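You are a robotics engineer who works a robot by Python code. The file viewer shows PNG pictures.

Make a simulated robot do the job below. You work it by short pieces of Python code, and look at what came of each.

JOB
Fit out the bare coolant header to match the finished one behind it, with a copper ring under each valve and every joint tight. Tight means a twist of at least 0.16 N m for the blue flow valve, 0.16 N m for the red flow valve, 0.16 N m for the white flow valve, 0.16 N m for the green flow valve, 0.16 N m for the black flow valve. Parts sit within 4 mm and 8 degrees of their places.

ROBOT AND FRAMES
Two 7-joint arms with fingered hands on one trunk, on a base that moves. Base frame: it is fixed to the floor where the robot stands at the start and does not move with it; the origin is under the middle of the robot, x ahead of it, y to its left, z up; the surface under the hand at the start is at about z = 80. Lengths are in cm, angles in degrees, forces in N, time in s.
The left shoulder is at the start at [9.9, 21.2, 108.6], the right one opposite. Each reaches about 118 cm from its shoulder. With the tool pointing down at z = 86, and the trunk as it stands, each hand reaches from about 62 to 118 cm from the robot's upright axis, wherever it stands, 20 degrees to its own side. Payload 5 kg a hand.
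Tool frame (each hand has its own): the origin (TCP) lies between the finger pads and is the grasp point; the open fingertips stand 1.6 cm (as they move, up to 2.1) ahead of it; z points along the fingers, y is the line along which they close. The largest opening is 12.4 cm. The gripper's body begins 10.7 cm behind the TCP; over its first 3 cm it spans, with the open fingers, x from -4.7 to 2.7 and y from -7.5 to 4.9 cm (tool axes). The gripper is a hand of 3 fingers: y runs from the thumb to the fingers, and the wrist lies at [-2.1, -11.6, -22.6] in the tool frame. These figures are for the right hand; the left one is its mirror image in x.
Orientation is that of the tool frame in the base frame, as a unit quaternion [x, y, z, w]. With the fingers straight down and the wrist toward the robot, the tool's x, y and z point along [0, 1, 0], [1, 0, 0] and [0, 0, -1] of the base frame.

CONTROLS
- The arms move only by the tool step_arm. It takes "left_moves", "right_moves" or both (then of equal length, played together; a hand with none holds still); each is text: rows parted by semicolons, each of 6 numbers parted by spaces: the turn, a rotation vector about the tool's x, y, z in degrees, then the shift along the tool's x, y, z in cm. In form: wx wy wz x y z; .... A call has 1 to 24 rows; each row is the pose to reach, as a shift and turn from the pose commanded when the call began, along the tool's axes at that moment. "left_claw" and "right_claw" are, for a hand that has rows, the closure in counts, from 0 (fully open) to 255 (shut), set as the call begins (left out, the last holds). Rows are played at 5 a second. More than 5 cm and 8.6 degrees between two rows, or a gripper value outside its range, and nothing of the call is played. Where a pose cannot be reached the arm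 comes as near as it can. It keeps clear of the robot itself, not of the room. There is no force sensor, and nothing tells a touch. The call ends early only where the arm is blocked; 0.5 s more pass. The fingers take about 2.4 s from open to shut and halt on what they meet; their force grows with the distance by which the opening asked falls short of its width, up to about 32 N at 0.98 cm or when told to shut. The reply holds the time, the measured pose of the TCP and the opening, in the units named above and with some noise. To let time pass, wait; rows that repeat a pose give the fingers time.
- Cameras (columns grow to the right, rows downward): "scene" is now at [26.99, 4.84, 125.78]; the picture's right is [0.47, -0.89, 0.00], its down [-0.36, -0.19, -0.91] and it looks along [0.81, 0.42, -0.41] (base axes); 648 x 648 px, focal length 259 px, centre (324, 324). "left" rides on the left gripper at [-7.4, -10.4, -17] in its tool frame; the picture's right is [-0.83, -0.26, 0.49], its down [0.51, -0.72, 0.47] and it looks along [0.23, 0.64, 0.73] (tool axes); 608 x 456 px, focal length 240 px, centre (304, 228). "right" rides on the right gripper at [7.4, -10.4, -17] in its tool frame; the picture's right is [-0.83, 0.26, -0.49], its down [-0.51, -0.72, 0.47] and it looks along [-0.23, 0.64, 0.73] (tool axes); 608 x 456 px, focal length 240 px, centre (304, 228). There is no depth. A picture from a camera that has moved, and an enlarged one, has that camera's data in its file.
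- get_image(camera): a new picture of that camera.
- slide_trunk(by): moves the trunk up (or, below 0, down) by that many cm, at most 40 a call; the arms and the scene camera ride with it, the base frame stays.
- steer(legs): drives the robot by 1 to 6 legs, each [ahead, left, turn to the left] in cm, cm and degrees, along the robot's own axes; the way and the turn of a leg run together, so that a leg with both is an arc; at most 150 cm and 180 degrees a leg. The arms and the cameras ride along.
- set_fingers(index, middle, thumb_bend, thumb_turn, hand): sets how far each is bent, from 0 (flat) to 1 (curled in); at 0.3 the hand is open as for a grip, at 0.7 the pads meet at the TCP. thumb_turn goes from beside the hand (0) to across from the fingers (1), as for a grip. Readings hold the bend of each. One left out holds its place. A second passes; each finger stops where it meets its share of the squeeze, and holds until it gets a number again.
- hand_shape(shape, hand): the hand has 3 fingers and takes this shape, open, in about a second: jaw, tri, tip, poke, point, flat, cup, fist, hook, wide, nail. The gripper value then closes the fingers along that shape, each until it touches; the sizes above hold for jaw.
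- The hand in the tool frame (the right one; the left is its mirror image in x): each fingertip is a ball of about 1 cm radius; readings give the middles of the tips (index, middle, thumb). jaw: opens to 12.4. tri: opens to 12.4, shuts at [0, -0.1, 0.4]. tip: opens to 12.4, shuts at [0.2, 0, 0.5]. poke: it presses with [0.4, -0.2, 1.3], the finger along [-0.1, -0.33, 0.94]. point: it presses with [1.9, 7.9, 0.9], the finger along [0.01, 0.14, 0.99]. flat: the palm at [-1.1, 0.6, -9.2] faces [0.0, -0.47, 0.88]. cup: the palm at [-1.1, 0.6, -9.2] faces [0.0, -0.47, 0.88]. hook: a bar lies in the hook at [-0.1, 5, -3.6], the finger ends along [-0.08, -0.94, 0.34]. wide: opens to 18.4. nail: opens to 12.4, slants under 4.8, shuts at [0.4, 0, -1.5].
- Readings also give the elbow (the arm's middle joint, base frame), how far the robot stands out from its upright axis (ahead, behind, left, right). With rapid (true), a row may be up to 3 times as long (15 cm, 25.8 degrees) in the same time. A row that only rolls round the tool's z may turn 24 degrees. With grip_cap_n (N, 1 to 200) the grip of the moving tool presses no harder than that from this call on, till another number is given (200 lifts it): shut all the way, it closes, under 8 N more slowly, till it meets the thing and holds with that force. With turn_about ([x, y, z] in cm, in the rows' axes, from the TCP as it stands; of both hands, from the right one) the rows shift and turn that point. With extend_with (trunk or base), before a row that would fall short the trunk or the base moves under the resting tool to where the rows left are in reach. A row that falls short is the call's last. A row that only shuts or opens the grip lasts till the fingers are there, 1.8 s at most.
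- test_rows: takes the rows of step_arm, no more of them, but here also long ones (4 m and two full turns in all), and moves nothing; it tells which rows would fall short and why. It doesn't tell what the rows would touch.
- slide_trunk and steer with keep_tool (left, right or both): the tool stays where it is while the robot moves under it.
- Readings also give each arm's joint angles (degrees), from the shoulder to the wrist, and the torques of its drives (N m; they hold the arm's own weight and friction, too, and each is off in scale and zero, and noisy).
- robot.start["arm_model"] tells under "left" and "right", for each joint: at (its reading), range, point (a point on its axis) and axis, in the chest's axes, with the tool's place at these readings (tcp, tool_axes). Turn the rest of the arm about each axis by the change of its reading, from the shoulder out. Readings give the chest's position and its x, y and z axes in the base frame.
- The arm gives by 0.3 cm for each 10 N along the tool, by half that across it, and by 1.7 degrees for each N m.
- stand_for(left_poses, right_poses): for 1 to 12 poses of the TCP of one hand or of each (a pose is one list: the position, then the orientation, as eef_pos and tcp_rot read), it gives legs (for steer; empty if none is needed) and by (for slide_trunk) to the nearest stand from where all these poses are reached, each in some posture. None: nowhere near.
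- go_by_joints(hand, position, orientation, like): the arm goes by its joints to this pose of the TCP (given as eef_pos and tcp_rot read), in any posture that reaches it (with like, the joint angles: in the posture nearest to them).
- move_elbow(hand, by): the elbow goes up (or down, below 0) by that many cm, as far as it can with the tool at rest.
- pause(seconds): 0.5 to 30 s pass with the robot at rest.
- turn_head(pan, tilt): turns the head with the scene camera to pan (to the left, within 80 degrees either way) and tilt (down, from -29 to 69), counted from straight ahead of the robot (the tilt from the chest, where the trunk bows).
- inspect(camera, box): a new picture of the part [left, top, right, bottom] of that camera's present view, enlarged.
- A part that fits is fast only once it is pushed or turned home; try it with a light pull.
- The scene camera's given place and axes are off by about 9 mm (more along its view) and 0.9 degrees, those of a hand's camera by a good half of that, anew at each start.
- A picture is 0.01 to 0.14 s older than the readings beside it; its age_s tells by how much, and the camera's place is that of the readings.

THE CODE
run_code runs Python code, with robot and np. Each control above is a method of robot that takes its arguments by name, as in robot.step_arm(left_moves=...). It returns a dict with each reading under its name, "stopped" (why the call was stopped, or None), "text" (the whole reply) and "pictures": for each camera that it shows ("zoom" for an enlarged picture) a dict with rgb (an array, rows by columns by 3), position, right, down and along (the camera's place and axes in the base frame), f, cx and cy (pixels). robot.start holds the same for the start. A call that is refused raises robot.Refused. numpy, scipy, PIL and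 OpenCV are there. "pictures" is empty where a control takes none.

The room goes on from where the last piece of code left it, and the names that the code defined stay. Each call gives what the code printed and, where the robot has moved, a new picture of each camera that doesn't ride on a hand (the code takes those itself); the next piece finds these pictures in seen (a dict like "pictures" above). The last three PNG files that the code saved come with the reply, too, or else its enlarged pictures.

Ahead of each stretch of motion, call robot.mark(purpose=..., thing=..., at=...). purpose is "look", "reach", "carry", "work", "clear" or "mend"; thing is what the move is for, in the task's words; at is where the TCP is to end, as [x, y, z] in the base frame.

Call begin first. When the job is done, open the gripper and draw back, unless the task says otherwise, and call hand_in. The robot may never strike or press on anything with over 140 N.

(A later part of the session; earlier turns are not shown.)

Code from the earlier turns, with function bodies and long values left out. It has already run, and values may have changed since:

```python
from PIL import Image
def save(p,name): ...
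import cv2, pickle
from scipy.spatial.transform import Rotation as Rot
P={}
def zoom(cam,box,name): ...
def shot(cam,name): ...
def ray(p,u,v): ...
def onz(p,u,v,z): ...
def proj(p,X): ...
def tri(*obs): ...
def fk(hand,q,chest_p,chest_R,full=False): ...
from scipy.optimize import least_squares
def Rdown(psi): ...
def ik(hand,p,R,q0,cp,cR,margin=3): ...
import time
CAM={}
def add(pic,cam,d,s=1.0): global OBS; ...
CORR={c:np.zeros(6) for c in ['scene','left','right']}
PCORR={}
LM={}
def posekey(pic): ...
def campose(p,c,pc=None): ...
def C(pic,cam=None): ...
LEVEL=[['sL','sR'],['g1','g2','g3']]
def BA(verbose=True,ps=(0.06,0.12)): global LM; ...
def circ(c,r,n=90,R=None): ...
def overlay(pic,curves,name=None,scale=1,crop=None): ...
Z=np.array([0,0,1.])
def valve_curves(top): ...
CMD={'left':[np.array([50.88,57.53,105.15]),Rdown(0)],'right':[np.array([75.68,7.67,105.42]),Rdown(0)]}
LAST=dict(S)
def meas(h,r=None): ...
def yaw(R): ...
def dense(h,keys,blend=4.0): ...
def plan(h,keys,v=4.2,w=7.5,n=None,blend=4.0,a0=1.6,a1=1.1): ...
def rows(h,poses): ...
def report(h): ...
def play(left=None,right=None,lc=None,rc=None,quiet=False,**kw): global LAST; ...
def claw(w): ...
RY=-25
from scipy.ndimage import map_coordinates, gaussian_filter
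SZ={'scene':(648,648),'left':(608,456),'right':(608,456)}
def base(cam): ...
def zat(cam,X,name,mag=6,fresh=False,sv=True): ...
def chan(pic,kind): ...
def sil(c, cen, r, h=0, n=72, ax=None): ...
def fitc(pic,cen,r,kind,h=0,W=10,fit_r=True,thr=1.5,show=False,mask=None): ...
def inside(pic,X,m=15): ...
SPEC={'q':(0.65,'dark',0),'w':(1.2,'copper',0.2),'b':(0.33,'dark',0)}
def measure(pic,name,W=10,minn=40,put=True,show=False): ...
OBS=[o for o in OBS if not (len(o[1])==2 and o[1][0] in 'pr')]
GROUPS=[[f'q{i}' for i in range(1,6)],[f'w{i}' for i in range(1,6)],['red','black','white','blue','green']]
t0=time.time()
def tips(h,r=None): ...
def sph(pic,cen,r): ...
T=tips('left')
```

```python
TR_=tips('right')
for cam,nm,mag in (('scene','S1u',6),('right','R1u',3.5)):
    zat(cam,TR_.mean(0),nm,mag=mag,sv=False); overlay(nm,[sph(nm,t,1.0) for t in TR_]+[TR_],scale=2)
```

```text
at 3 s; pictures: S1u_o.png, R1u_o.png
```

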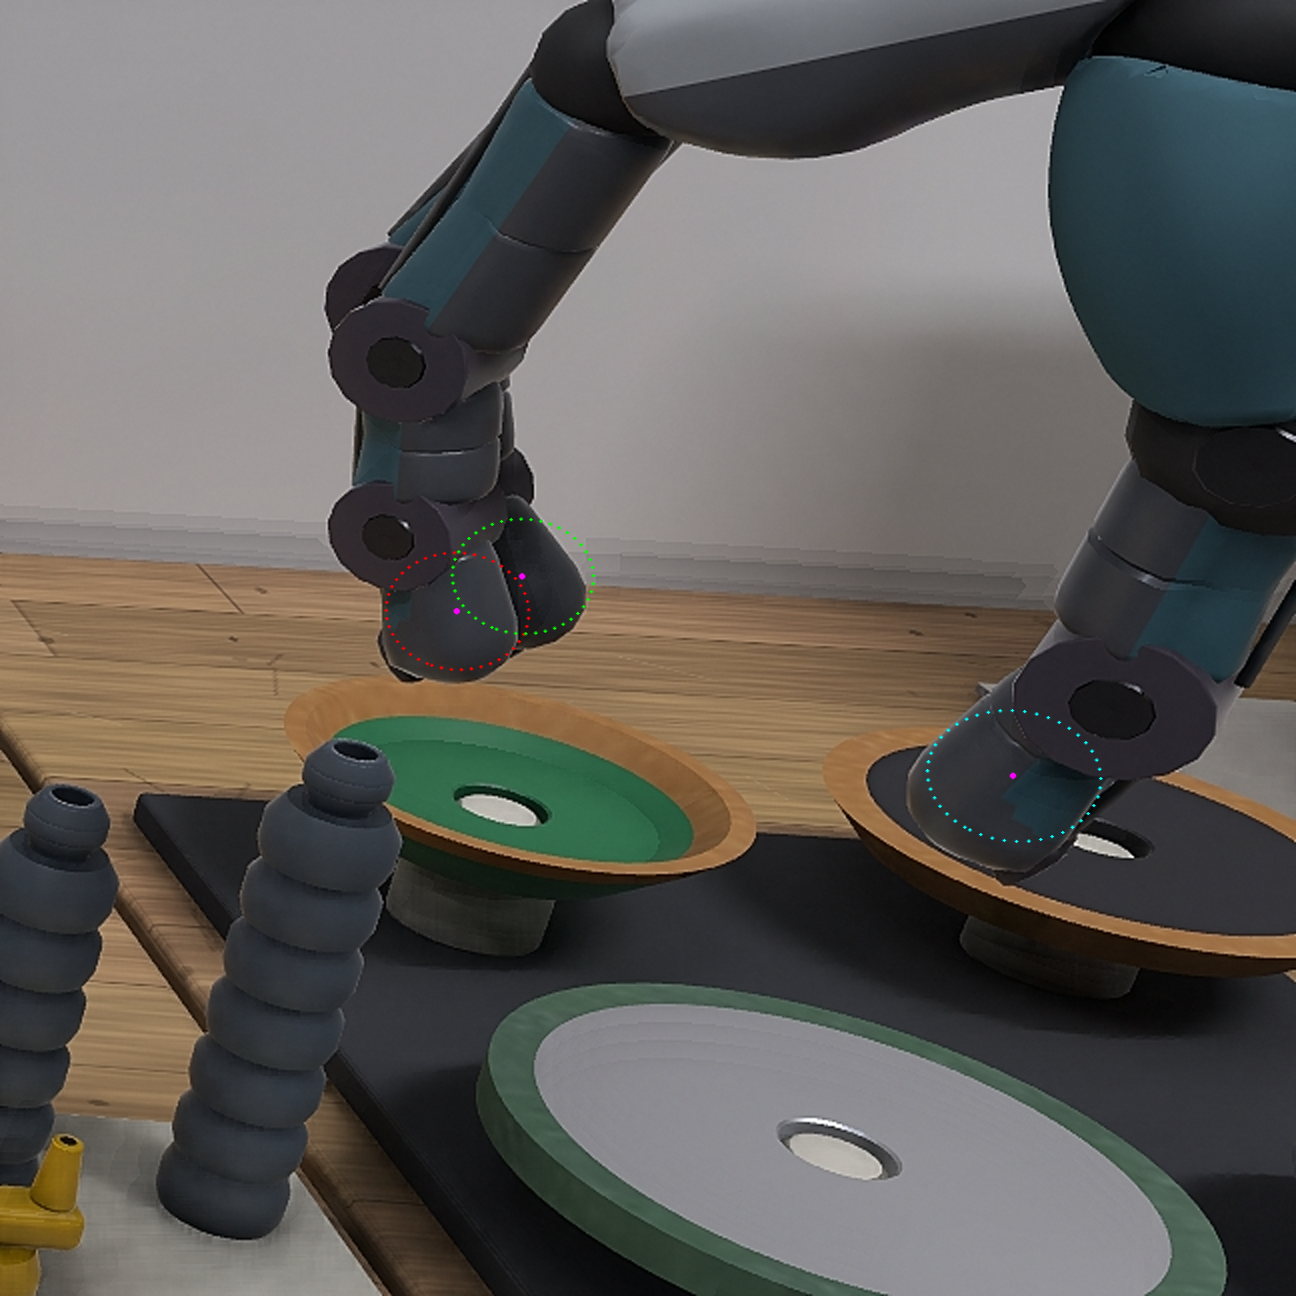

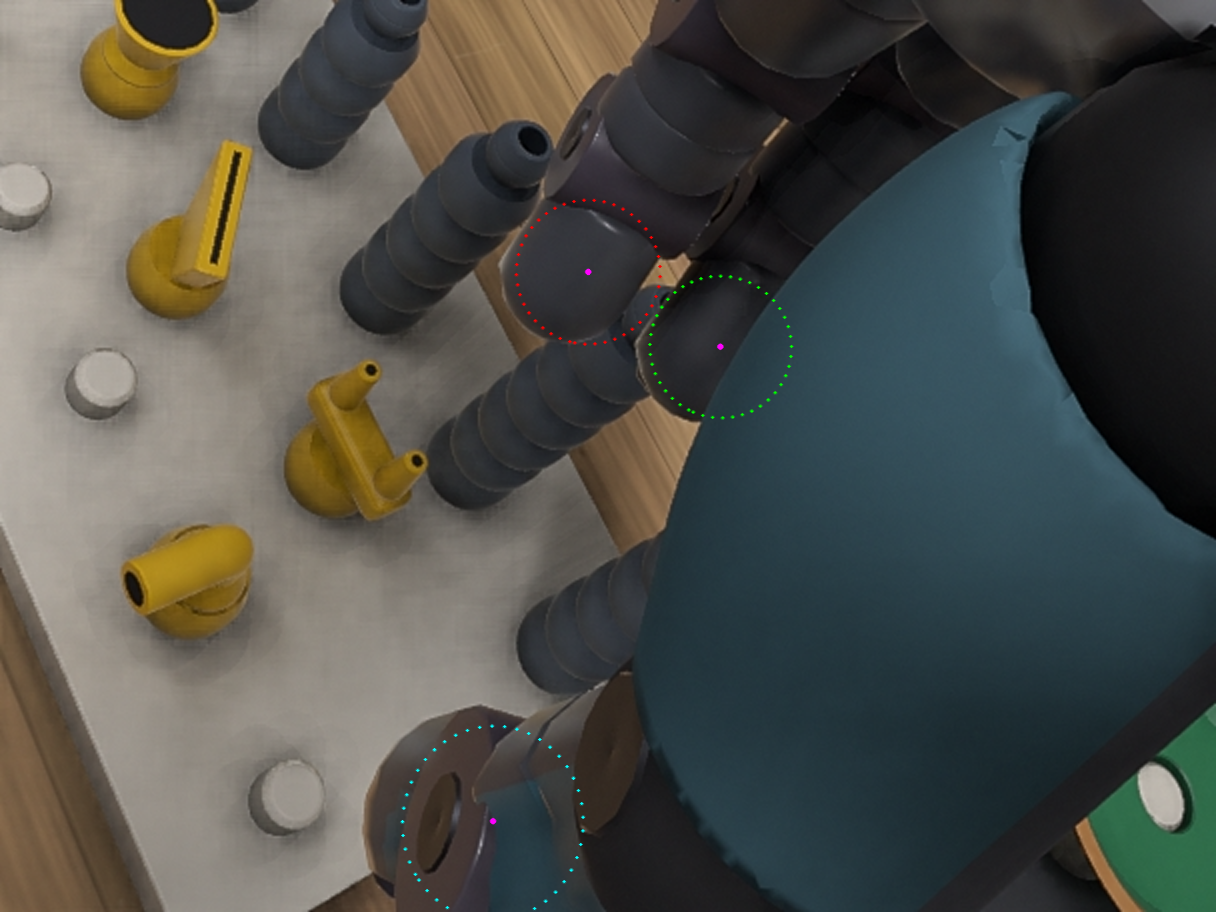

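```python
PRIOR={}
h2=lambda d:{k:(u/2,v/2) for k,(u,v) in d.items()}
add('S1t','scene',h2({'Li':(822,638),'Lm':(763,570),'Lt':(410,748)}),2)
add('R1t','right',h2({'Li':(709,238)}),2.5)
add('L1t','left',h2({'Li':(640,290),'Lm':(501,363)}),2)
add('S1u','scene',h2({'Ri':(447,622),'Rm':(514,589),'Rt':(996,800)}),2)
add('R1u','right',h2({'Ri':(574,270),'Rm':(706,348)}),2)
for k,t in zip('imt',T): PRIOR['L'+k]=(t-Z*(0.28 if k=='t' else 0.08),np.array([.12,.12,.15]))
for k,t in zip('imt',TR_): PRIOR['R'+k]=(t-Z*(0.28 if k=='t' else 0.08),np.array([.12,.12,.15]))
PITCH=[('q1','q5',25.6,0.04),('w1','w5',20.8,0.04)]
def BA(verbose=True,ps=(0.04,0.08),show=None):
    names=sorted({o[1] for o in OBS})
    cnt={n:len({posekey(o[0]) for o in OBS if o[1]==n}) for n in names}
    ingrp={n for g in GROUPS+LEVEL for n in g}|set(PRIOR)
    names=[n for n in names if cnt[n]>=2 or n in ingrp]
    obs=[o for o in OBS if o[1] in names]
    pics=sorted({o[0] for o in obs}); pkey={p:posekey(p) for p in pics}; keys=sorted(set(pkey.values()))
    X0=[]
    for n in names:
        oo=[(C(o[0]),o[2],o[3]) for o in obs if o[1]==n]
        X0.append(LM[n] if n in LM else PRIOR[n][0] if n in PRIOR else (tri(*oo)[0] if cnt[n]>=2 else onz(*oo[0],83)))
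    cams=['scene','left','right']; nk=len(keys); ix={n:i for i,n in enumerate(names)}
    x0=np.r_[np.concatenate([CORR[c] for c in cams]),np.concatenate([PCORR.get(k,np.zeros(6)) for k in keys]),np.ravel(X0)]
    rep={pkey[p]:p for p in pics}; o0=np.array([P[rep[k]]['position'] for k in keys]); R0=np.array([campose(P[rep[k]],np.zeros(6))[1] for k in keys]); kc=np.array([cams.index(k[0]) for k in keys])
    ok=np.array([keys.index(pkey[o[0]]) for o in obs]); ol=np.array([ix[o[1]] for o in obs]); UV=np.array([o[2:4] for o in obs]); SG=np.array([o[4] for o in obs])[:,None]
    F=np.array([P[o[0]]['f'] for o in obs])[:,None]; CC=np.array([[P[o[0]]['cx'],P[o[0]]['cy']] for o in obs])
    PS=np.array([[ps[0]]*3+[ps[1]]*3 for k in keys])
    def f(x,det=False):
        c=x[:18].reshape(3,6); pc=x[18:18+6*nk].reshape(nk,6); X=x[18+6*nk:].reshape(-1,3)
        o=o0+np.einsum('kij,kj->ki',R0,c[kc,:3])+pc[:,:3]
        R=Rot.from_rotvec(np.radians(pc[:,3:])).as_matrix()@R0@Rot.from_rotvec(np.radians(c[kc,3:])).as_matrix()
        Y=np.einsum('ki,kij->kj',X[ol]-o[ok],R[ok]); e=Y[:,:2]/Y[:,2:]*F+CC-UV
        if det: return [(a[0],a[1],np.round(e_,1)) for a,e_ in zip(obs,e) if np.linalg.norm(e_)>3*a[4]]
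        res=[(e/SG).ravel(),c[0]/[.5,.5,.8,.6,.6,.6],c[1]/[.3,.3,.45,.35,.35,.35],c[2]/[.3,.3,.45,.35,.35,.35],(pc/PS).ravel()]
        for g in GROUPS:
            G=X[[ix[n] for n in g]]; res.append(((G[:-2]-2*G[1:-1]+G[2:])/0.02).ravel()); res.append([(G[0,2]-G[-1,2])/0.02])
        for g in LEVEL:
            G=X[[ix[n] for n in g if n in ix]]; res.append((G[1:,2]-G[0,2])/0.02)
        for n,(p,sd) in PRIOR.items():
            if n in ix: res.append((X[ix[n]]-p)/sd)
        for a,b,d,sd in PITCH: res.append([(np.linalg.norm(X[ix[a]]-X[ix[b]])-d)/sd])
        return np.concatenate(res)
    s=least_squares(f,x0,loss='soft_l1',f_scale=2,max_nfev=40); x=s.x
    for i,c in enumerate(cams): CORR[c]=x[6*i:6*i+6]
    for i,k in enumerate(keys): PCORR[k]=x[18+6*i:24+6*i]
    sd=np.sqrt(np.diag(np.linalg.pinv(s.jac.T@s.jac)))
    for n in names: LM[n]=x[18+6*nk:].reshape(-1,3)[ix[n]].copy()
    if verbose:
        print('cost %.1f'%s.cost,'n',len(s.fun)-len(x))
        for i,c in enumerate(cams): print(c,CORR[c],sd[6*i:6*i+6])
        for n in (show or names): print(n,LM[n],sd[18+6*nk:].reshape(-1,3)[ix[n]], LM[n]-PRIOR[n][0] if n in PRIOR else '')
        print('outliers',f(x,True))
BA(show=['q1','q5','w5','w1','green','h3','Li','Lm','Lt','Ri','Rm','Rt'])
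print(np.linalg.norm(LM['q1']-LM['q5'])/4)
```

```text
cost 24.8 n 182
scene [-0.27  0.67  0.06 -0.   -0.39  0.21] [0.15 0.18 0.09 0.16 0.13 0.08]
left [-0.01  0.19 -0.68 -0.31 -0.02 -0.34] [0.1  0.09 0.1  0.11 0.13 0.1 ]
right [ 0.16 -0.08 -0.37  0.19 -0.   -0.  ] [0.1  0.08 0.1  0.11 0.13 0.1 ]
q1 [68.55 43.18 84.46] [0.07 0.06 0.07] 
q5 [77.11 19.05 84.46] [0.06 0.05 0.07] 
w5 [66.97 53.03 82.55] [0.08 0.07 0.08] 
w1 [60.01 72.63 82.56] [0.11 0.09 0.08] 
green [74.86 55.81 85.72] [0.08 0.07 0.08] 
h3 [89.95 13.23 86.75] [0.06 0.06 0.08] 
Li [69.69 50.81 87.62] [0.08 0.07 0.08] [ 0.07 -0.05  0.02]
Lm [70.73 52.9  87.66] [0.09 0.07 0.09] [ 0.08 -0.03  0.  ]
Lt [64.77 54.08 87.52] [0.09 0.1  0.1 ] [ 0.05 -0.03  0.02]
Ri [ 86.14  -5.36 100.45] [0.08 0.06 0.09] [-0.05  0.06 -0.01]
Rm [ 88.1   -6.5  100.48] [0.09 0.06 0.09] [-0.03  0.03 -0.04]
Rt [ 83.17 -12.35 100.36] [0.11 0.07 0.1 ] [-0.    0.02 -0.04]
outliers []
6.400655044190231
at 3 s; pictures: none, as the robot has not moved
```

```python
def at_tool(X,off,R): return np.array(X)-R@np.array(off,float)
Rr=Rdown(RY)
g=at_tool(LM['w5'],[0.37,0.15,0.95],Rr); print(g)
robot.mark(purpose='reach',thing='copper ring',at=[float(x) for x in g])
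r=play(plan('left',[(g+[0,0,2.0],Rr,1.5),(g,Rr)]))
def views(X,tag,cams=('scene','right','left'),mags={'scene':8,'right':6,'left':4.5},curves=None,scale=1):
    ims=[]
    for cam in cams:
        nm=zat(cam,X,tag+cam[0],mag=mags[cam],fresh=True,sv=False); im=P[nm]['rgb']
        if curves is not None:
            overlay(nm,curves,name='_tmp'); im=np.array(Image.open('_tmp.png'))
        ims.append(im)
    H=max(i.shape[0] for i in ims)
    out=np.hstack([np.pad(i,((0,H-i.shape[0]),(0,4),(0,0))) for i in ims])
    import os
    if os.path.exists('_tmp.png'): os.remove('_tmp.png')
    Image.fromarray(out).save(tag+'.png')
views(LM['w5'],'G1')
```

```text
[66.68 52.75 83.5 ]
t 4.1 chest [8.25, 0.04, 109.73]
left pos [66.77 52.6  83.54] err [ 0.09 -0.15  0.04] rot err [ 0.1   0.06 -0.16] yaw -25.2 w 3.76 tips [[-0.78, 2.82, 0.56], [1.52, 2.87, 0.5], [0.07, -2.99, 0.47]]
   q [22.1, 93.1, 8.5, 106.4, 98.1, -47.4, -11.2] tq [22.02, 35.2, 19.3, 1.6, -0.18, 0.66, -0.38]
at 4 s; pictures: scene, G1.png
```

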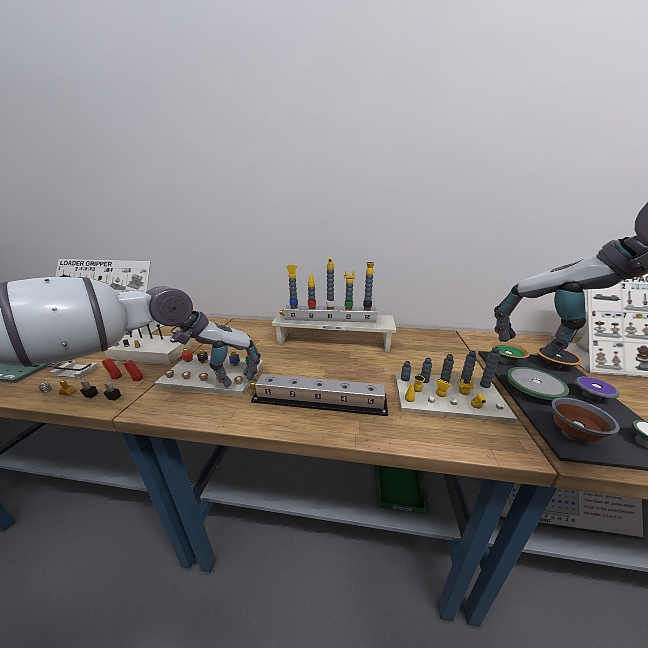

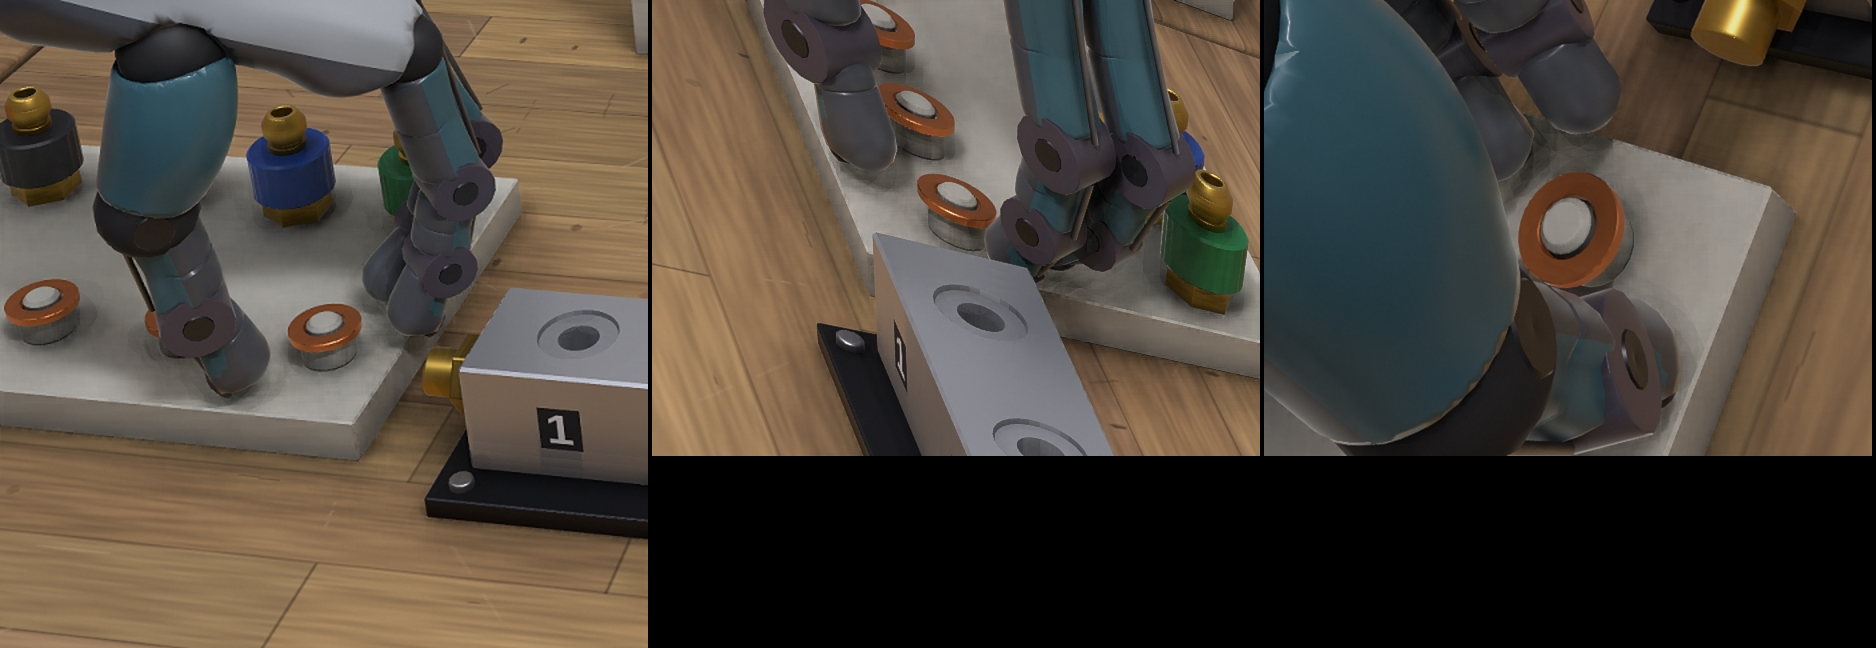

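```python
import os,glob
def survey(cam,tag,names,W=10,minn=55,quiet=True):
    base(cam); out=[]
    for nme in names:
        if not inside('_'+cam,LM[nme],8): continue
        pic=zat(cam,LM[nme],tag+nme,sv=False)
        r,kind,h=SPEC[nme[0] if len(nme)==2 and nme[0] in 'qw' else 'b']
        if kind=='dark' and r<0.5: r=0.375
        o=fitc(pic,LM[nme],r,kind,h,W=W)
        if o and o['n']>=minn and abs(o['r']-r)<0.04: add(pic,cam,{nme:tuple(o['uv'])},0.5); out.append((nme,tuple(np.round(o['shift'],1).tolist())))
        P[pic]['rgb']=P[pic]['rgb']
    print(cam,out)
survey('left','L2',['q1','q2','q3','q4','q5','w5','w4','w3','w2','h3','white','black'])
BA(show=['q1','q5','w5'])
print(PCORR[posekey('_left')])
Xr=LM['w5']; p,R=meas('left'); print('ring in tool',R.T@(Xr-p))
```

```text
left [('q1', (1.1, -0.5)), ('q2', (1.1, -1.2)), ('q3', (1.1, -1.7)), ('q4', (1.2, -2.1)), ('q5', (1.1, -2.4)), ('w5', (1.2, 0.2)), ('w3', (1.2, 1.7)), ('white', (0.4, 1.5))]
cost 25.3 n 198
scene [-0.27  0.65  0.07 -0.03 -0.39  0.21] [0.15 0.17 0.09 0.16 0.13 0.08]
left [-0.02  0.19 -0.66 -0.32 -0.   -0.33] [0.09 0.08 0.09 0.1  0.12 0.09]
right [ 0.16 -0.09 -0.37  0.18 -0.02  0.  ] [0.1  0.08 0.1  0.11 0.13 0.1 ]
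q1 [68.55 43.18 84.46] [0.07 0.06 0.07] 
q5 [77.11 19.05 84.46] [0.06 0.05 0.07] 
w5 [66.97 53.02 82.55] [0.08 0.07 0.08] 
outliers []
[ 0.01  0.   -0.01  0.02 -0.   -0.01]
ring in tool [0.47 0.   0.99]
at 4 s; pictures: 097_zoom.png, 098_zoom.png, 099_zoom.png
```

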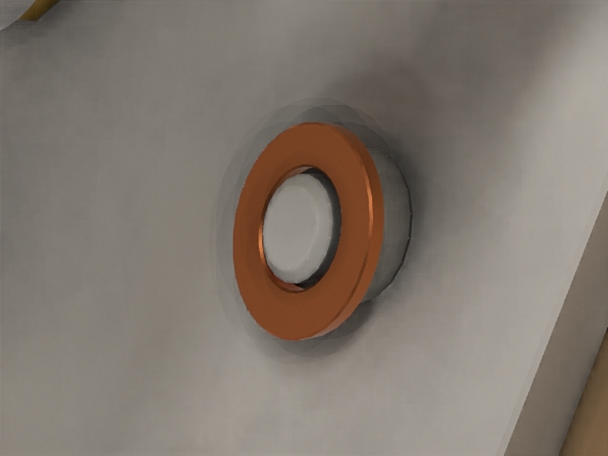

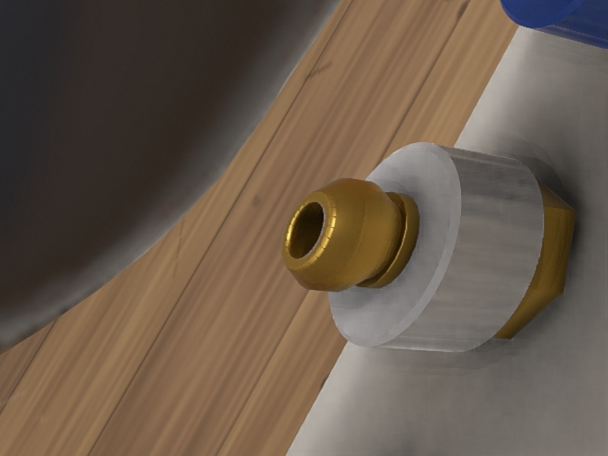

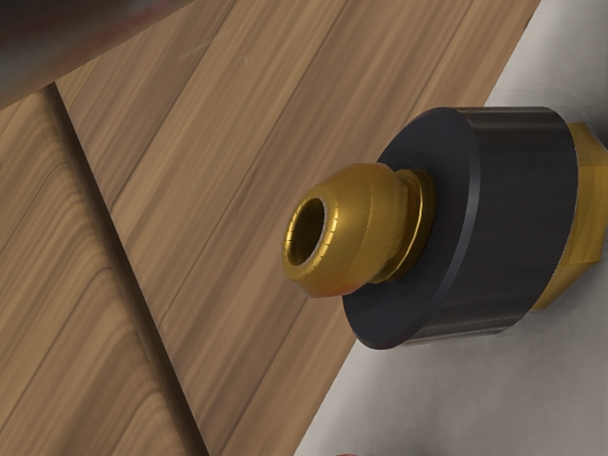

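```python
def hold(h,n=1): return [(CMD[h][0].copy(),CMD[h][1].copy())]*n
r=play(hold('left'),lc=255,grip_cap_n=5)
print(LAST['left_bend'])
views(LM['w5'],'G2')
```

```text
t 5.8 chest [8.23, 0.06, 109.73]
left pos [66.75 52.61 83.59] err [ 0.07 -0.14  0.09] rot err [ 0.1   0.06 -0.16] yaw -25.2 w 1.55 tips [[-0.82, 1.49, 0.55], [1.61, 1.68, 0.54], [0.01, -1.89, 0.29]]
   q [22.3, 93.0, 8.5, 106.4, 98.0, -47.5, -11.2] tq [21.36, 36.85, 18.47, 1.15, -0.25, 0.6, -0.43]
[0.67, 0.66, 0.65, 1.0]
at 6 s; pictures: scene, G2.png
```

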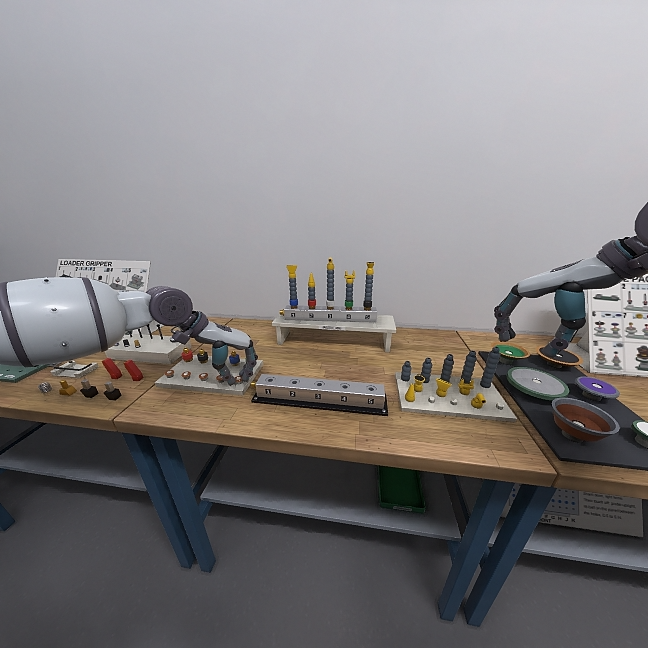

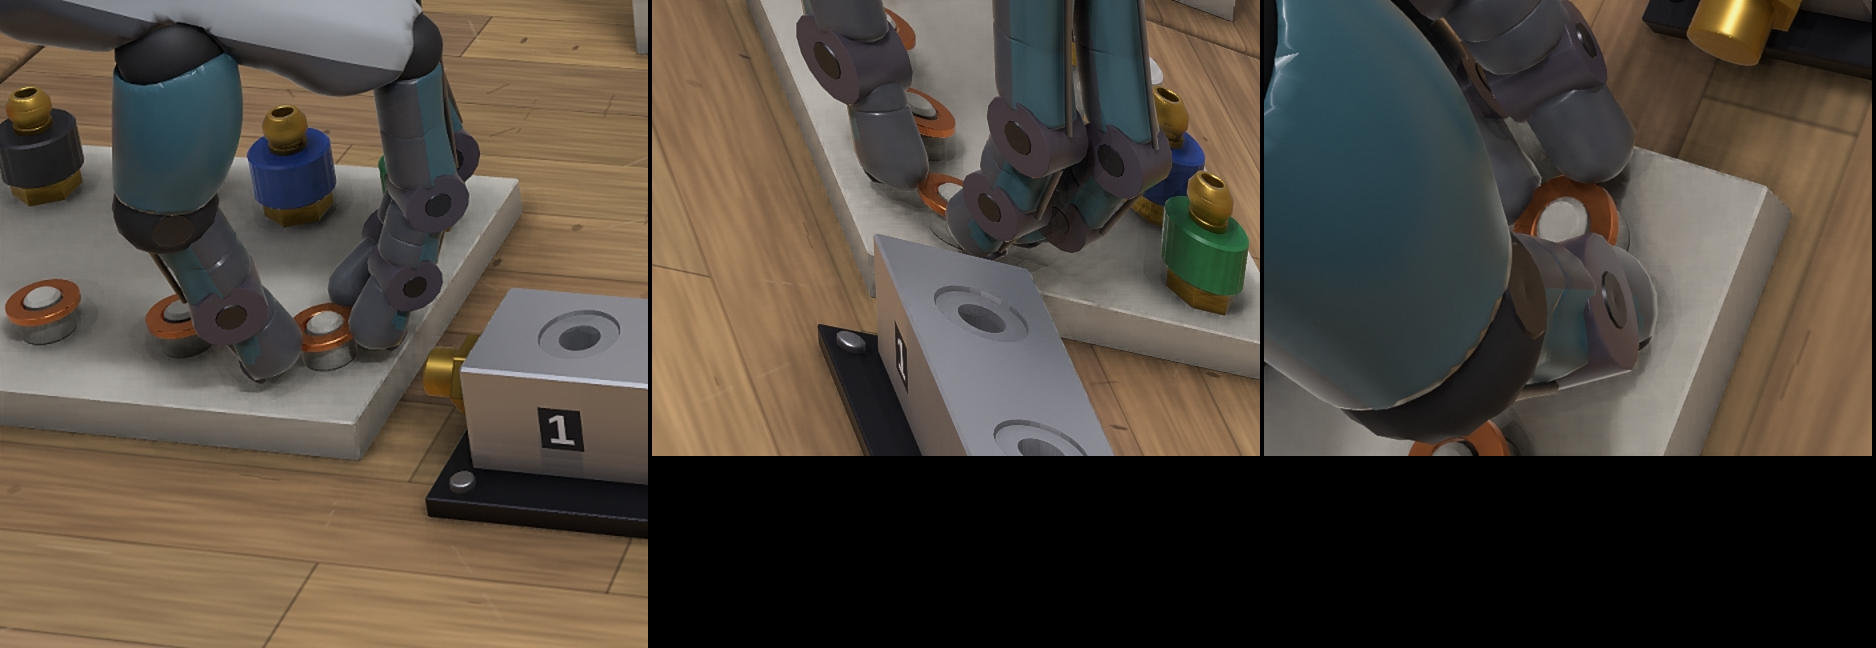

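```python
robot.mark(purpose='carry',thing='copper ring',at=[float(x) for x in LM['q1']+[0,0,1.5]])
p0=CMD['left'][0].copy()
r=play([(p0+Z*d,Rr) for d in (0.3,0.9,1.7,2.6,3.3,3.7)])
p,R=meas('left'); Xr=p+R@[0.45,0,1.04]
views(Xr,'G3',mags={'scene':10,'right':7,'left':6})
```

```text
t 7.5 chest [8.24, 0.07, 109.73]
left pos [66.67 52.79 87.19] err [-0.01  0.04 -0.01] rot err [ 0.1   0.06 -0.16] yaw -25.2 w 0.01 tips [[-0.85, 0.67, 0.49], [1.61, 0.46, 0.47], [0.03, -0.87, 0.44]]
   q [25.9, 92.1, 10.0, 106.5, 98.2, -52.7, -10.6] tq [21.26, 36.16, 19.99, 1.03, -0.15, 0.64, -0.48]
at 8 s; pictures: scene, G3.png
```

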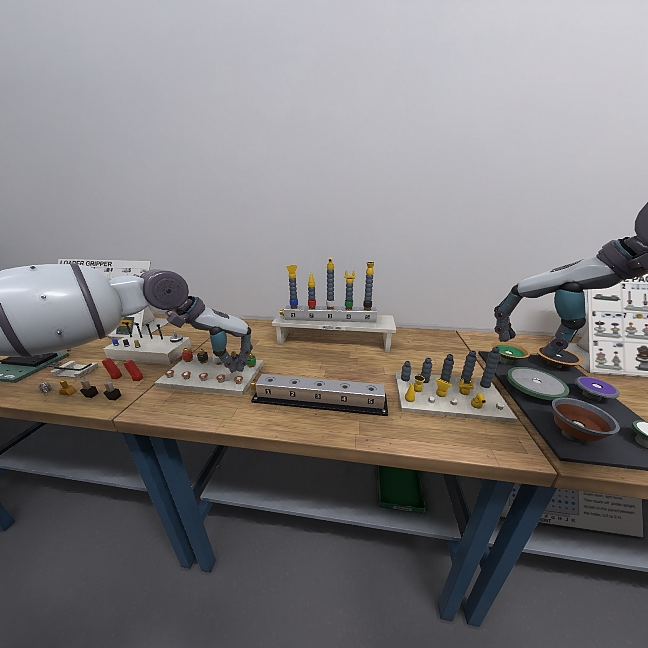

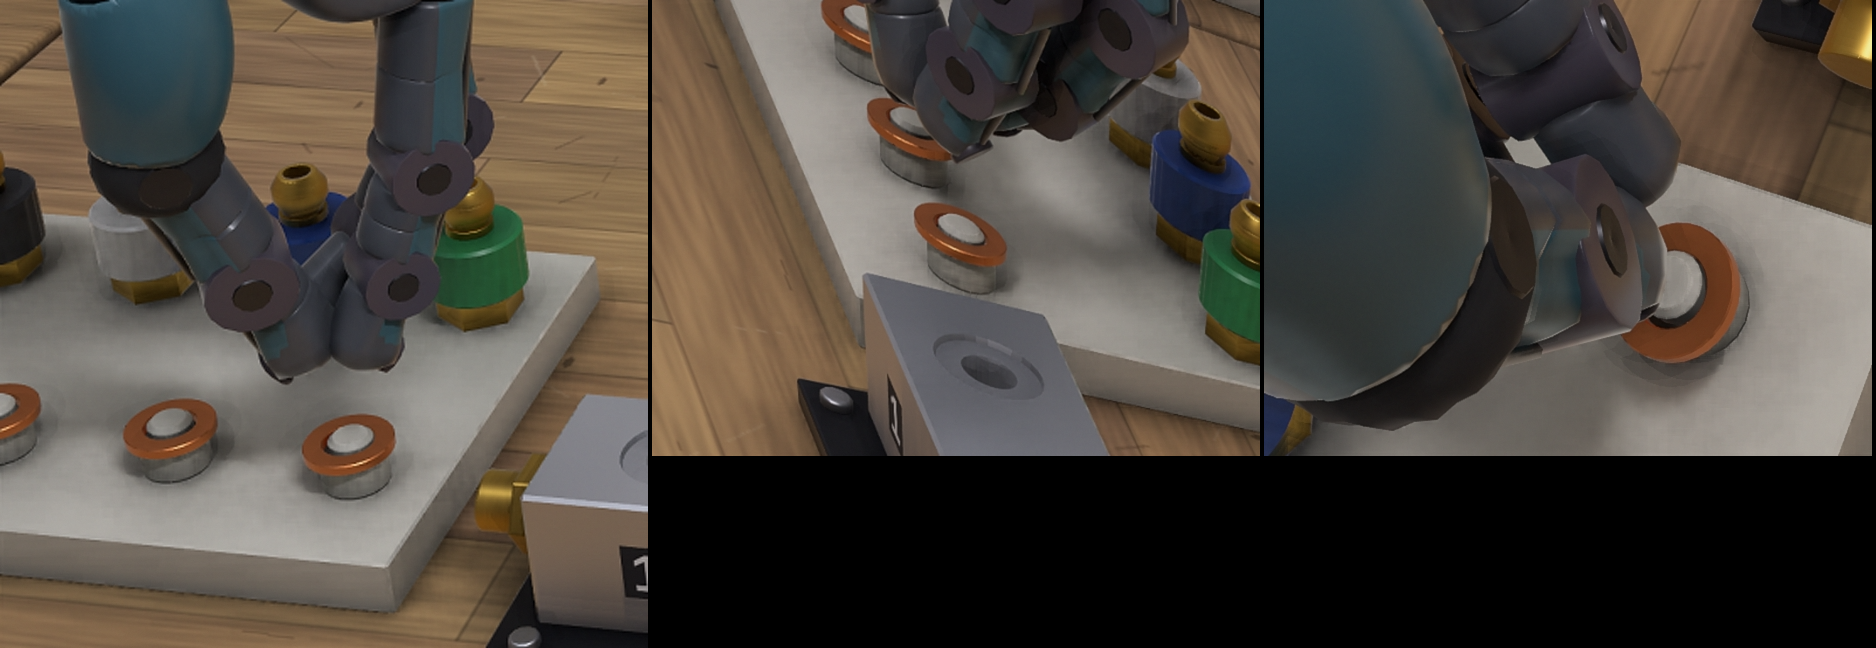

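```python
p,R=meas('left')
Xt=p+R@[0.2,0,1.0]
for cam,nm,mag in (('scene','N1s',16),('right','N1r',12)):
    zat(cam,Xt,nm,mag=mag,sv=False)
    grid=[p+np.array([[x,y,z] for y in np.arange(-2,2.1,0.25)])@R.T for x,z in ((-0.85,1.5),(0.03,1.5),(1.6,1.5))]
    overlay(nm,[sph(nm,t,1.0) for t in tips('left')]+[tips('left')],scale=2)
X,e=tri((C('G3s'),388,372),(C('G3r'),305,160)); print(R.T@(X-p),e)
# tray height from its corner
X,e=tri((C('G3s'),592,257),(C('v2'),237,46)); print('tray corner',X,e)
X,e=tri((C('G3s'),390,571),(C('G1l'),1771-1264,186)); print('tray corner',X,e)
```

```text
[-1.26  0.99  1.72] [0.02, 0.02]
tray corner [78.62 54.71 81.46] [0.02, 0.02]
tray corner [64.76 49.7  81.19] [0.03, 0.03]
at 8 s; pictures: N1s_o.png, N1r_o.png
```

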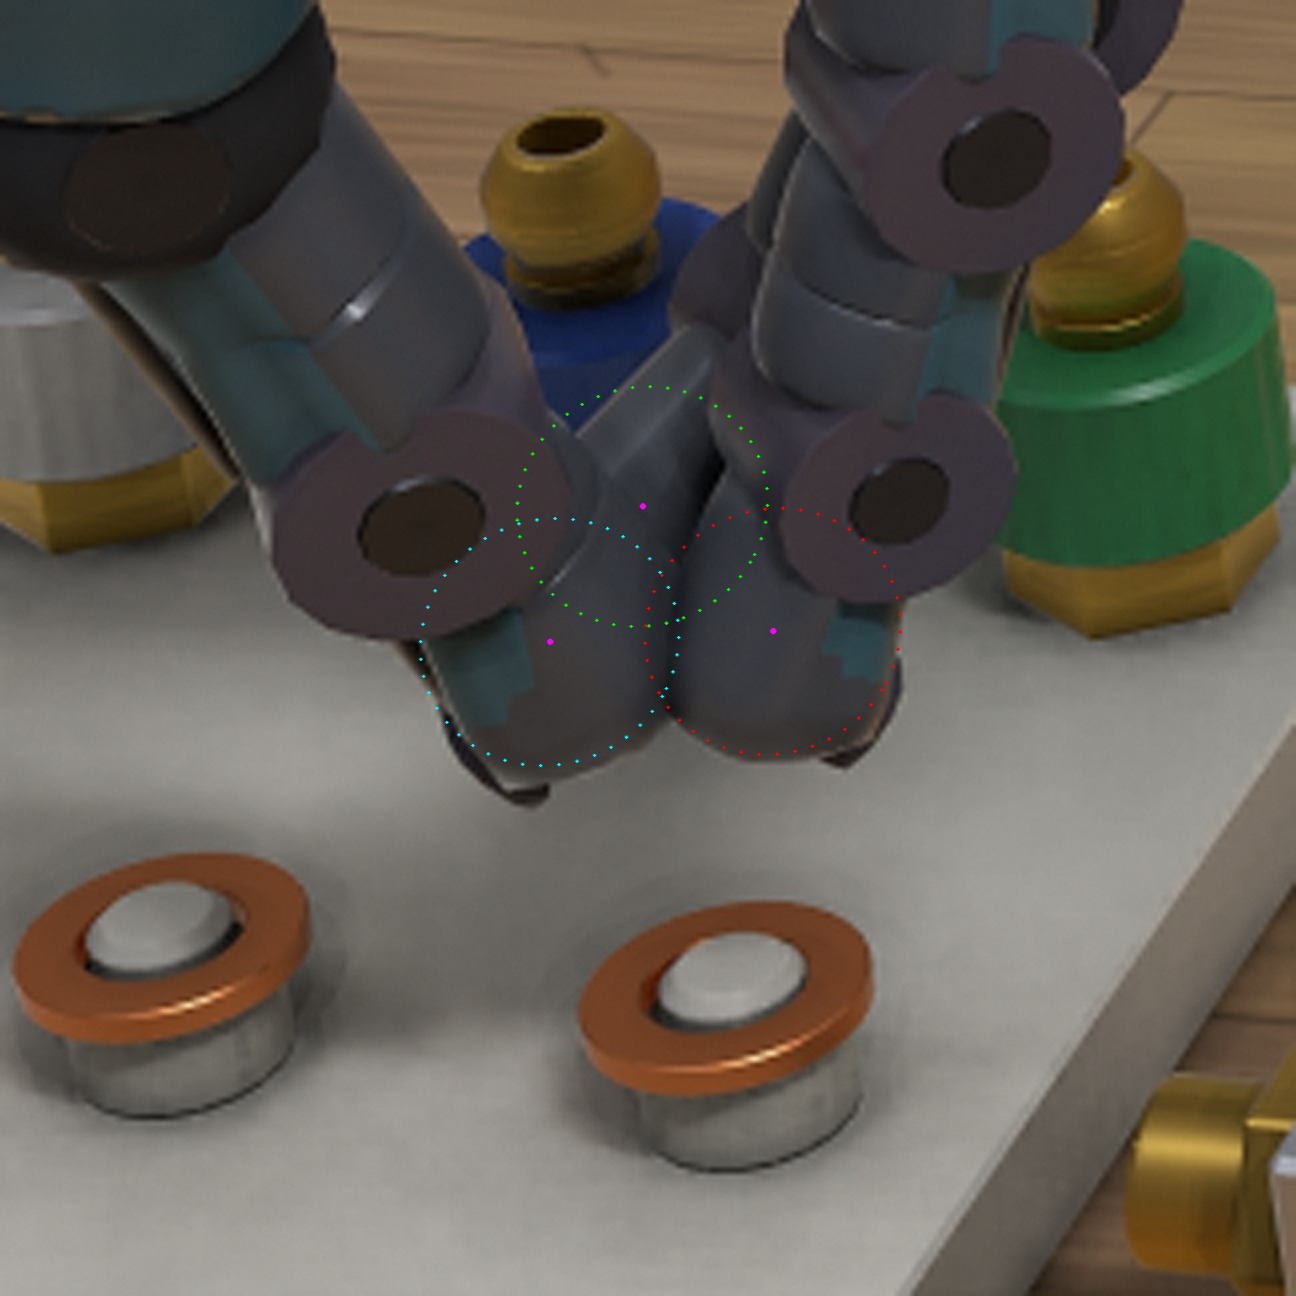

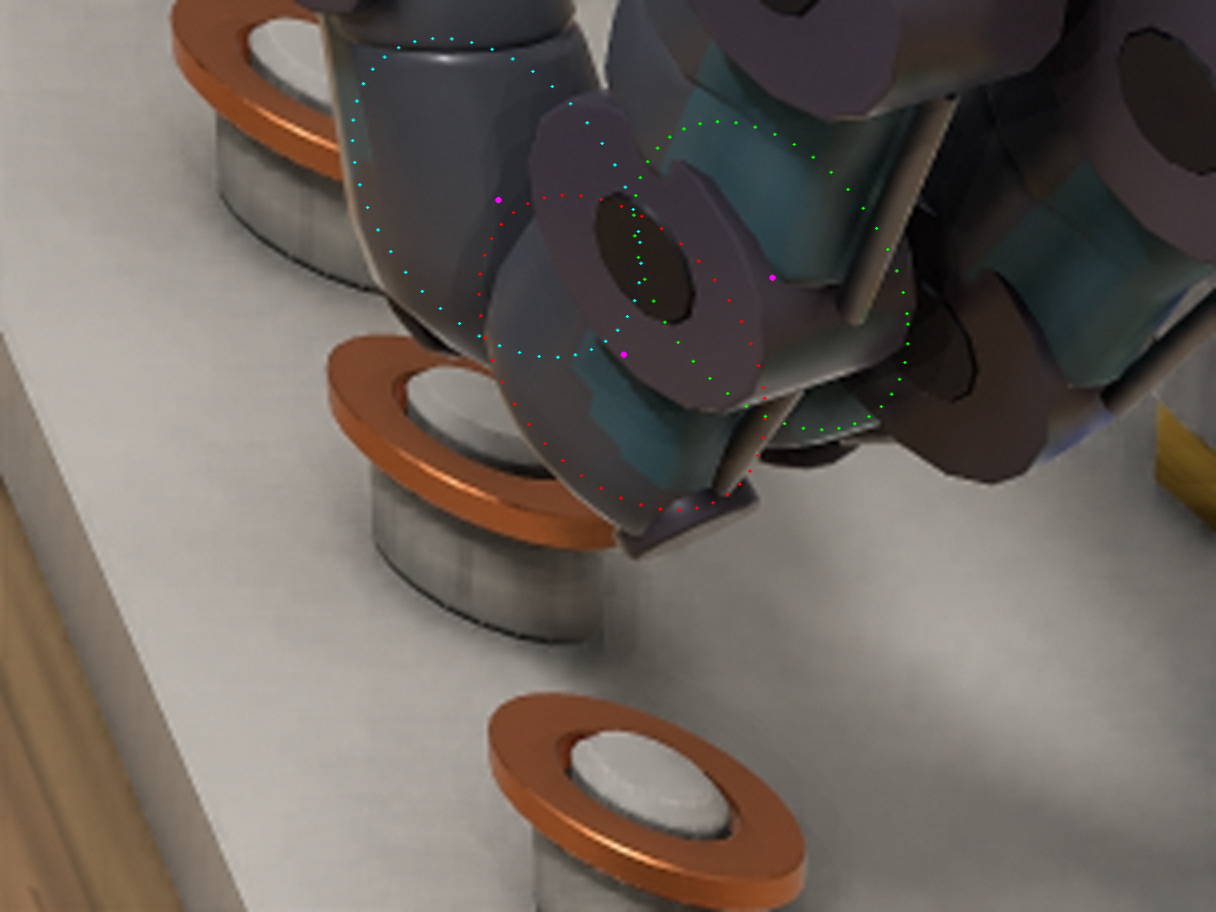

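```python
g=at_tool(LM['w5'],[0.39,0.05,0.66],Rr)+[-0.06,0.10,0]
robot.mark(purpose='mend',thing='copper ring',at=[float(x) for x in g])
p0=CMD['left'][0].copy()
r=play([(p0+(g-p0)*f,Rr) for f in (0.04,0.14,0.3,0.52,0.75,0.92,1.0)],lc=claw(3.2))
views(LM['w5'],'G4',mags={'scene':12,'right':8,'left':5})
```

```text
t 9.7 chest [8.24, 0.08, 109.73]
left pos [66.68 52.78 83.19] err [-0.02 -0.01 -0.02] rot err [ 0.1   0.06 -0.16] yaw -25.2 w 3.32 tips [[-0.86, 2.64, 0.36], [1.61, 2.58, 0.46], [0.02, -2.74, 0.33]]
   q [22.4, 92.8, 8.3, 106.4, 97.8, -47.5, -11.3] tq [21.76, 35.19, 18.85, 2.14, -0.28, 0.62, -0.37]
at 10 s; pictures: scene, G4.png
```

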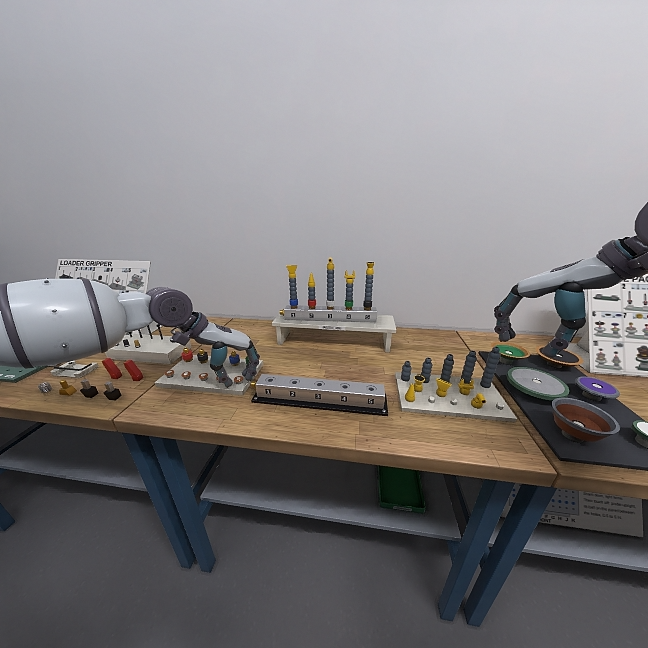

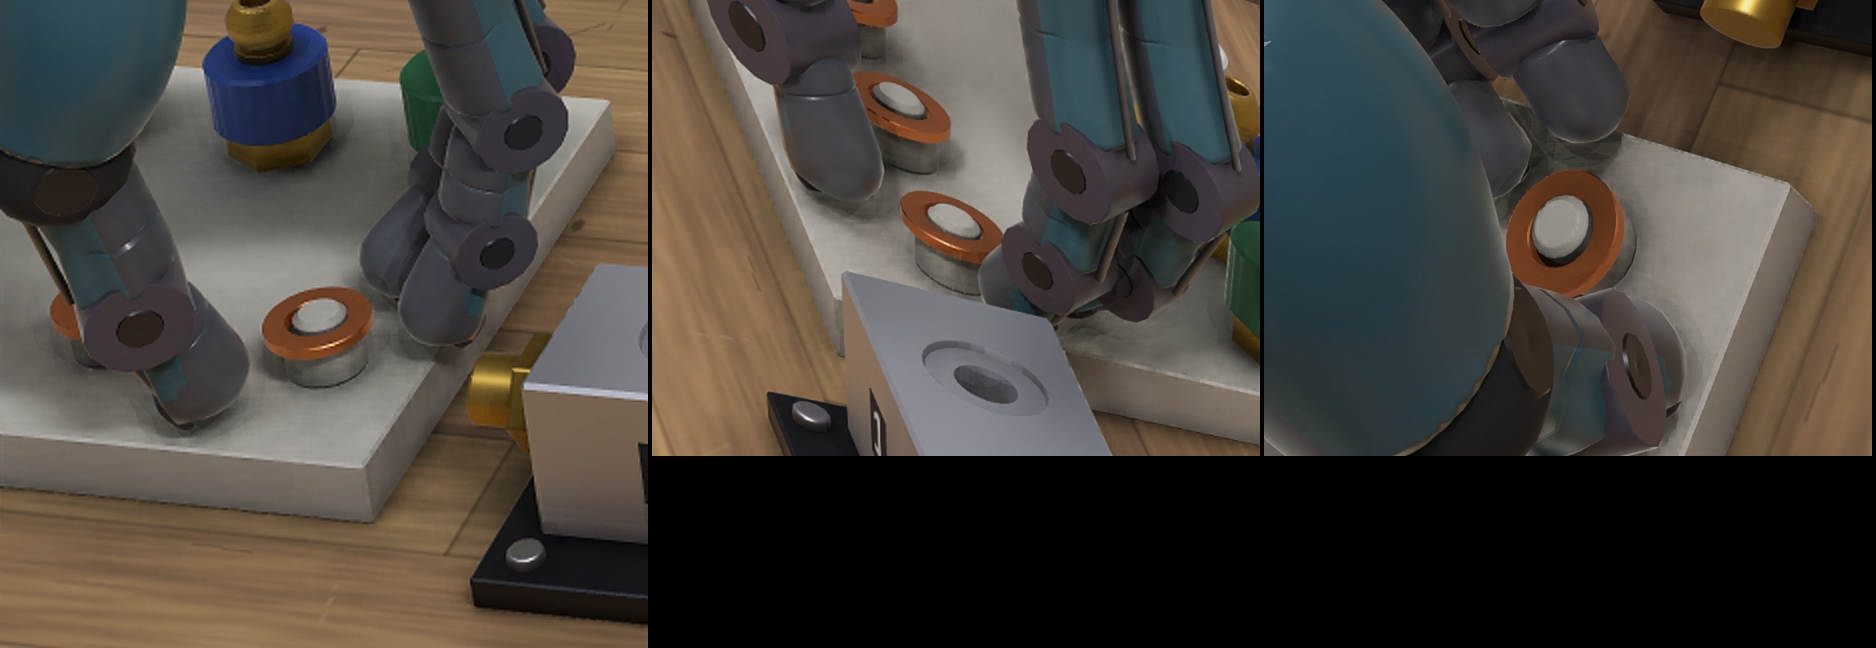

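```python
r=play(hold('left'),lc=255,grip_cap_n=5)
views(LM['w5'],'G5',mags={'scene':14,'right':8,'left':6})
```

```text
t 11.0 chest [8.25, 0.06, 109.73]
left pos [66.71 52.75 83.15] err [ 0.01 -0.04 -0.06] rot err [ 0.1   0.06 -0.16] yaw -25.2 w 1.63 tips [[-0.81, 1.71, 0.52], [1.63, 1.67, 0.58], [0.0, -2.14, 0.33]]
   q [22.3, 92.8, 8.3, 106.4, 97.8, -47.3, -11.3] tq [20.9, 36.21, 19.73, 2.56, -0.34, 0.46, -0.49]
at 11 s; pictures: scene, G5.png
```

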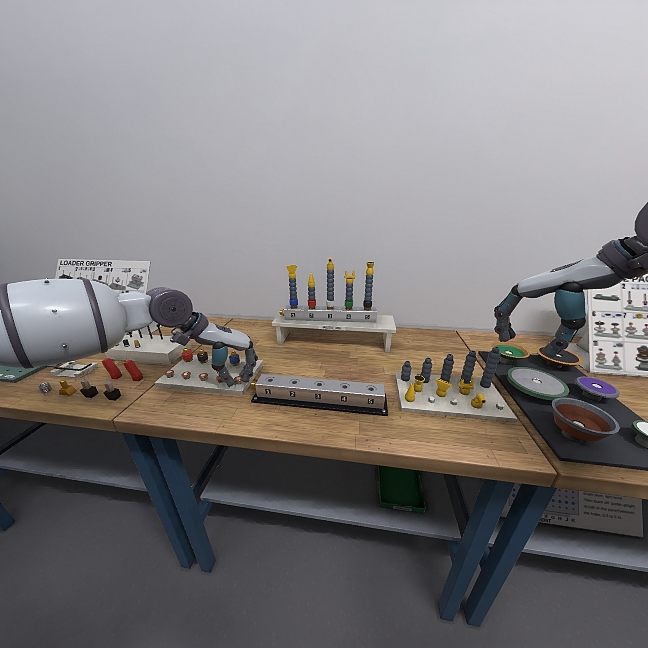

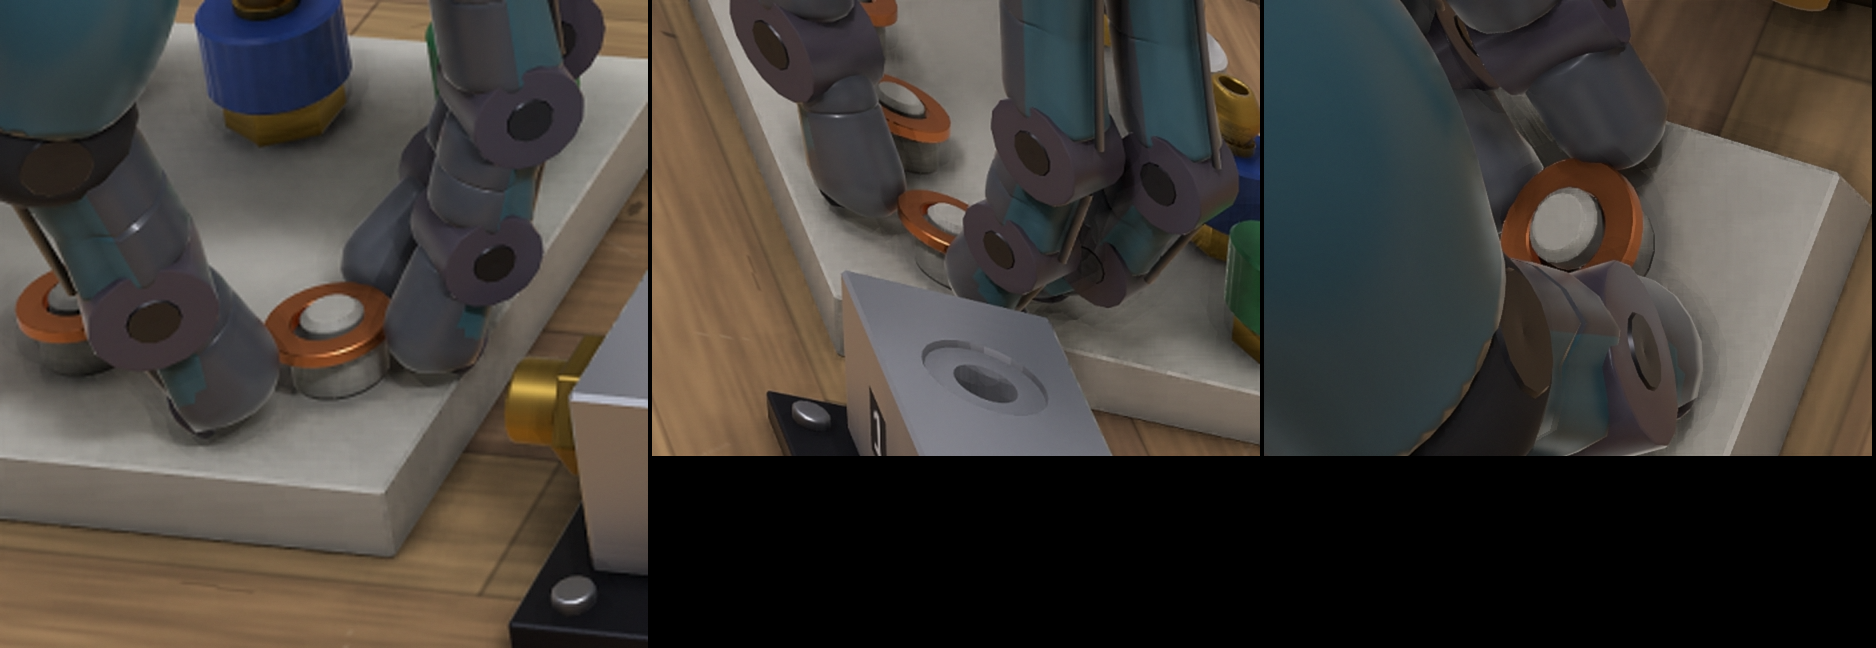

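```python
robot.mark(purpose='carry',thing='copper ring',at=[float(x) for x in LM['q1']+[0,0,2]])
p0=CMD['left'][0].copy()
r=play([(p0+Z*d,Rr) for d in (0.3,0.9,1.7,2.6,3.4,4.0,4.3)])
p,R=meas('left'); Xr=p+R@[0.42,-0.05,0.6]
views(Xr,'G6',mags={'scene':12,'right':8,'left':6},curves=[circ(Xr,1.2)])
```

```text
t 12.8 chest [8.24, 0.06, 109.73]
left pos [66.78 52.78 87.62] err [ 0.08 -0.01  0.11] rot err [ 0.1   0.06 -0.16] yaw -25.2 w 1.71 tips [[-0.84, 1.61, 0.49], [1.51, 1.72, 0.5], [0.03, -2.06, 0.25]]
   q [26.2, 92.4, 10.0, 106.4, 98.6, -52.8, -10.6] tq [21.64, 37.24, 19.45, 0.79, -0.23, 0.76, -0.33]
at 13 s; pictures: scene, G6.png
```

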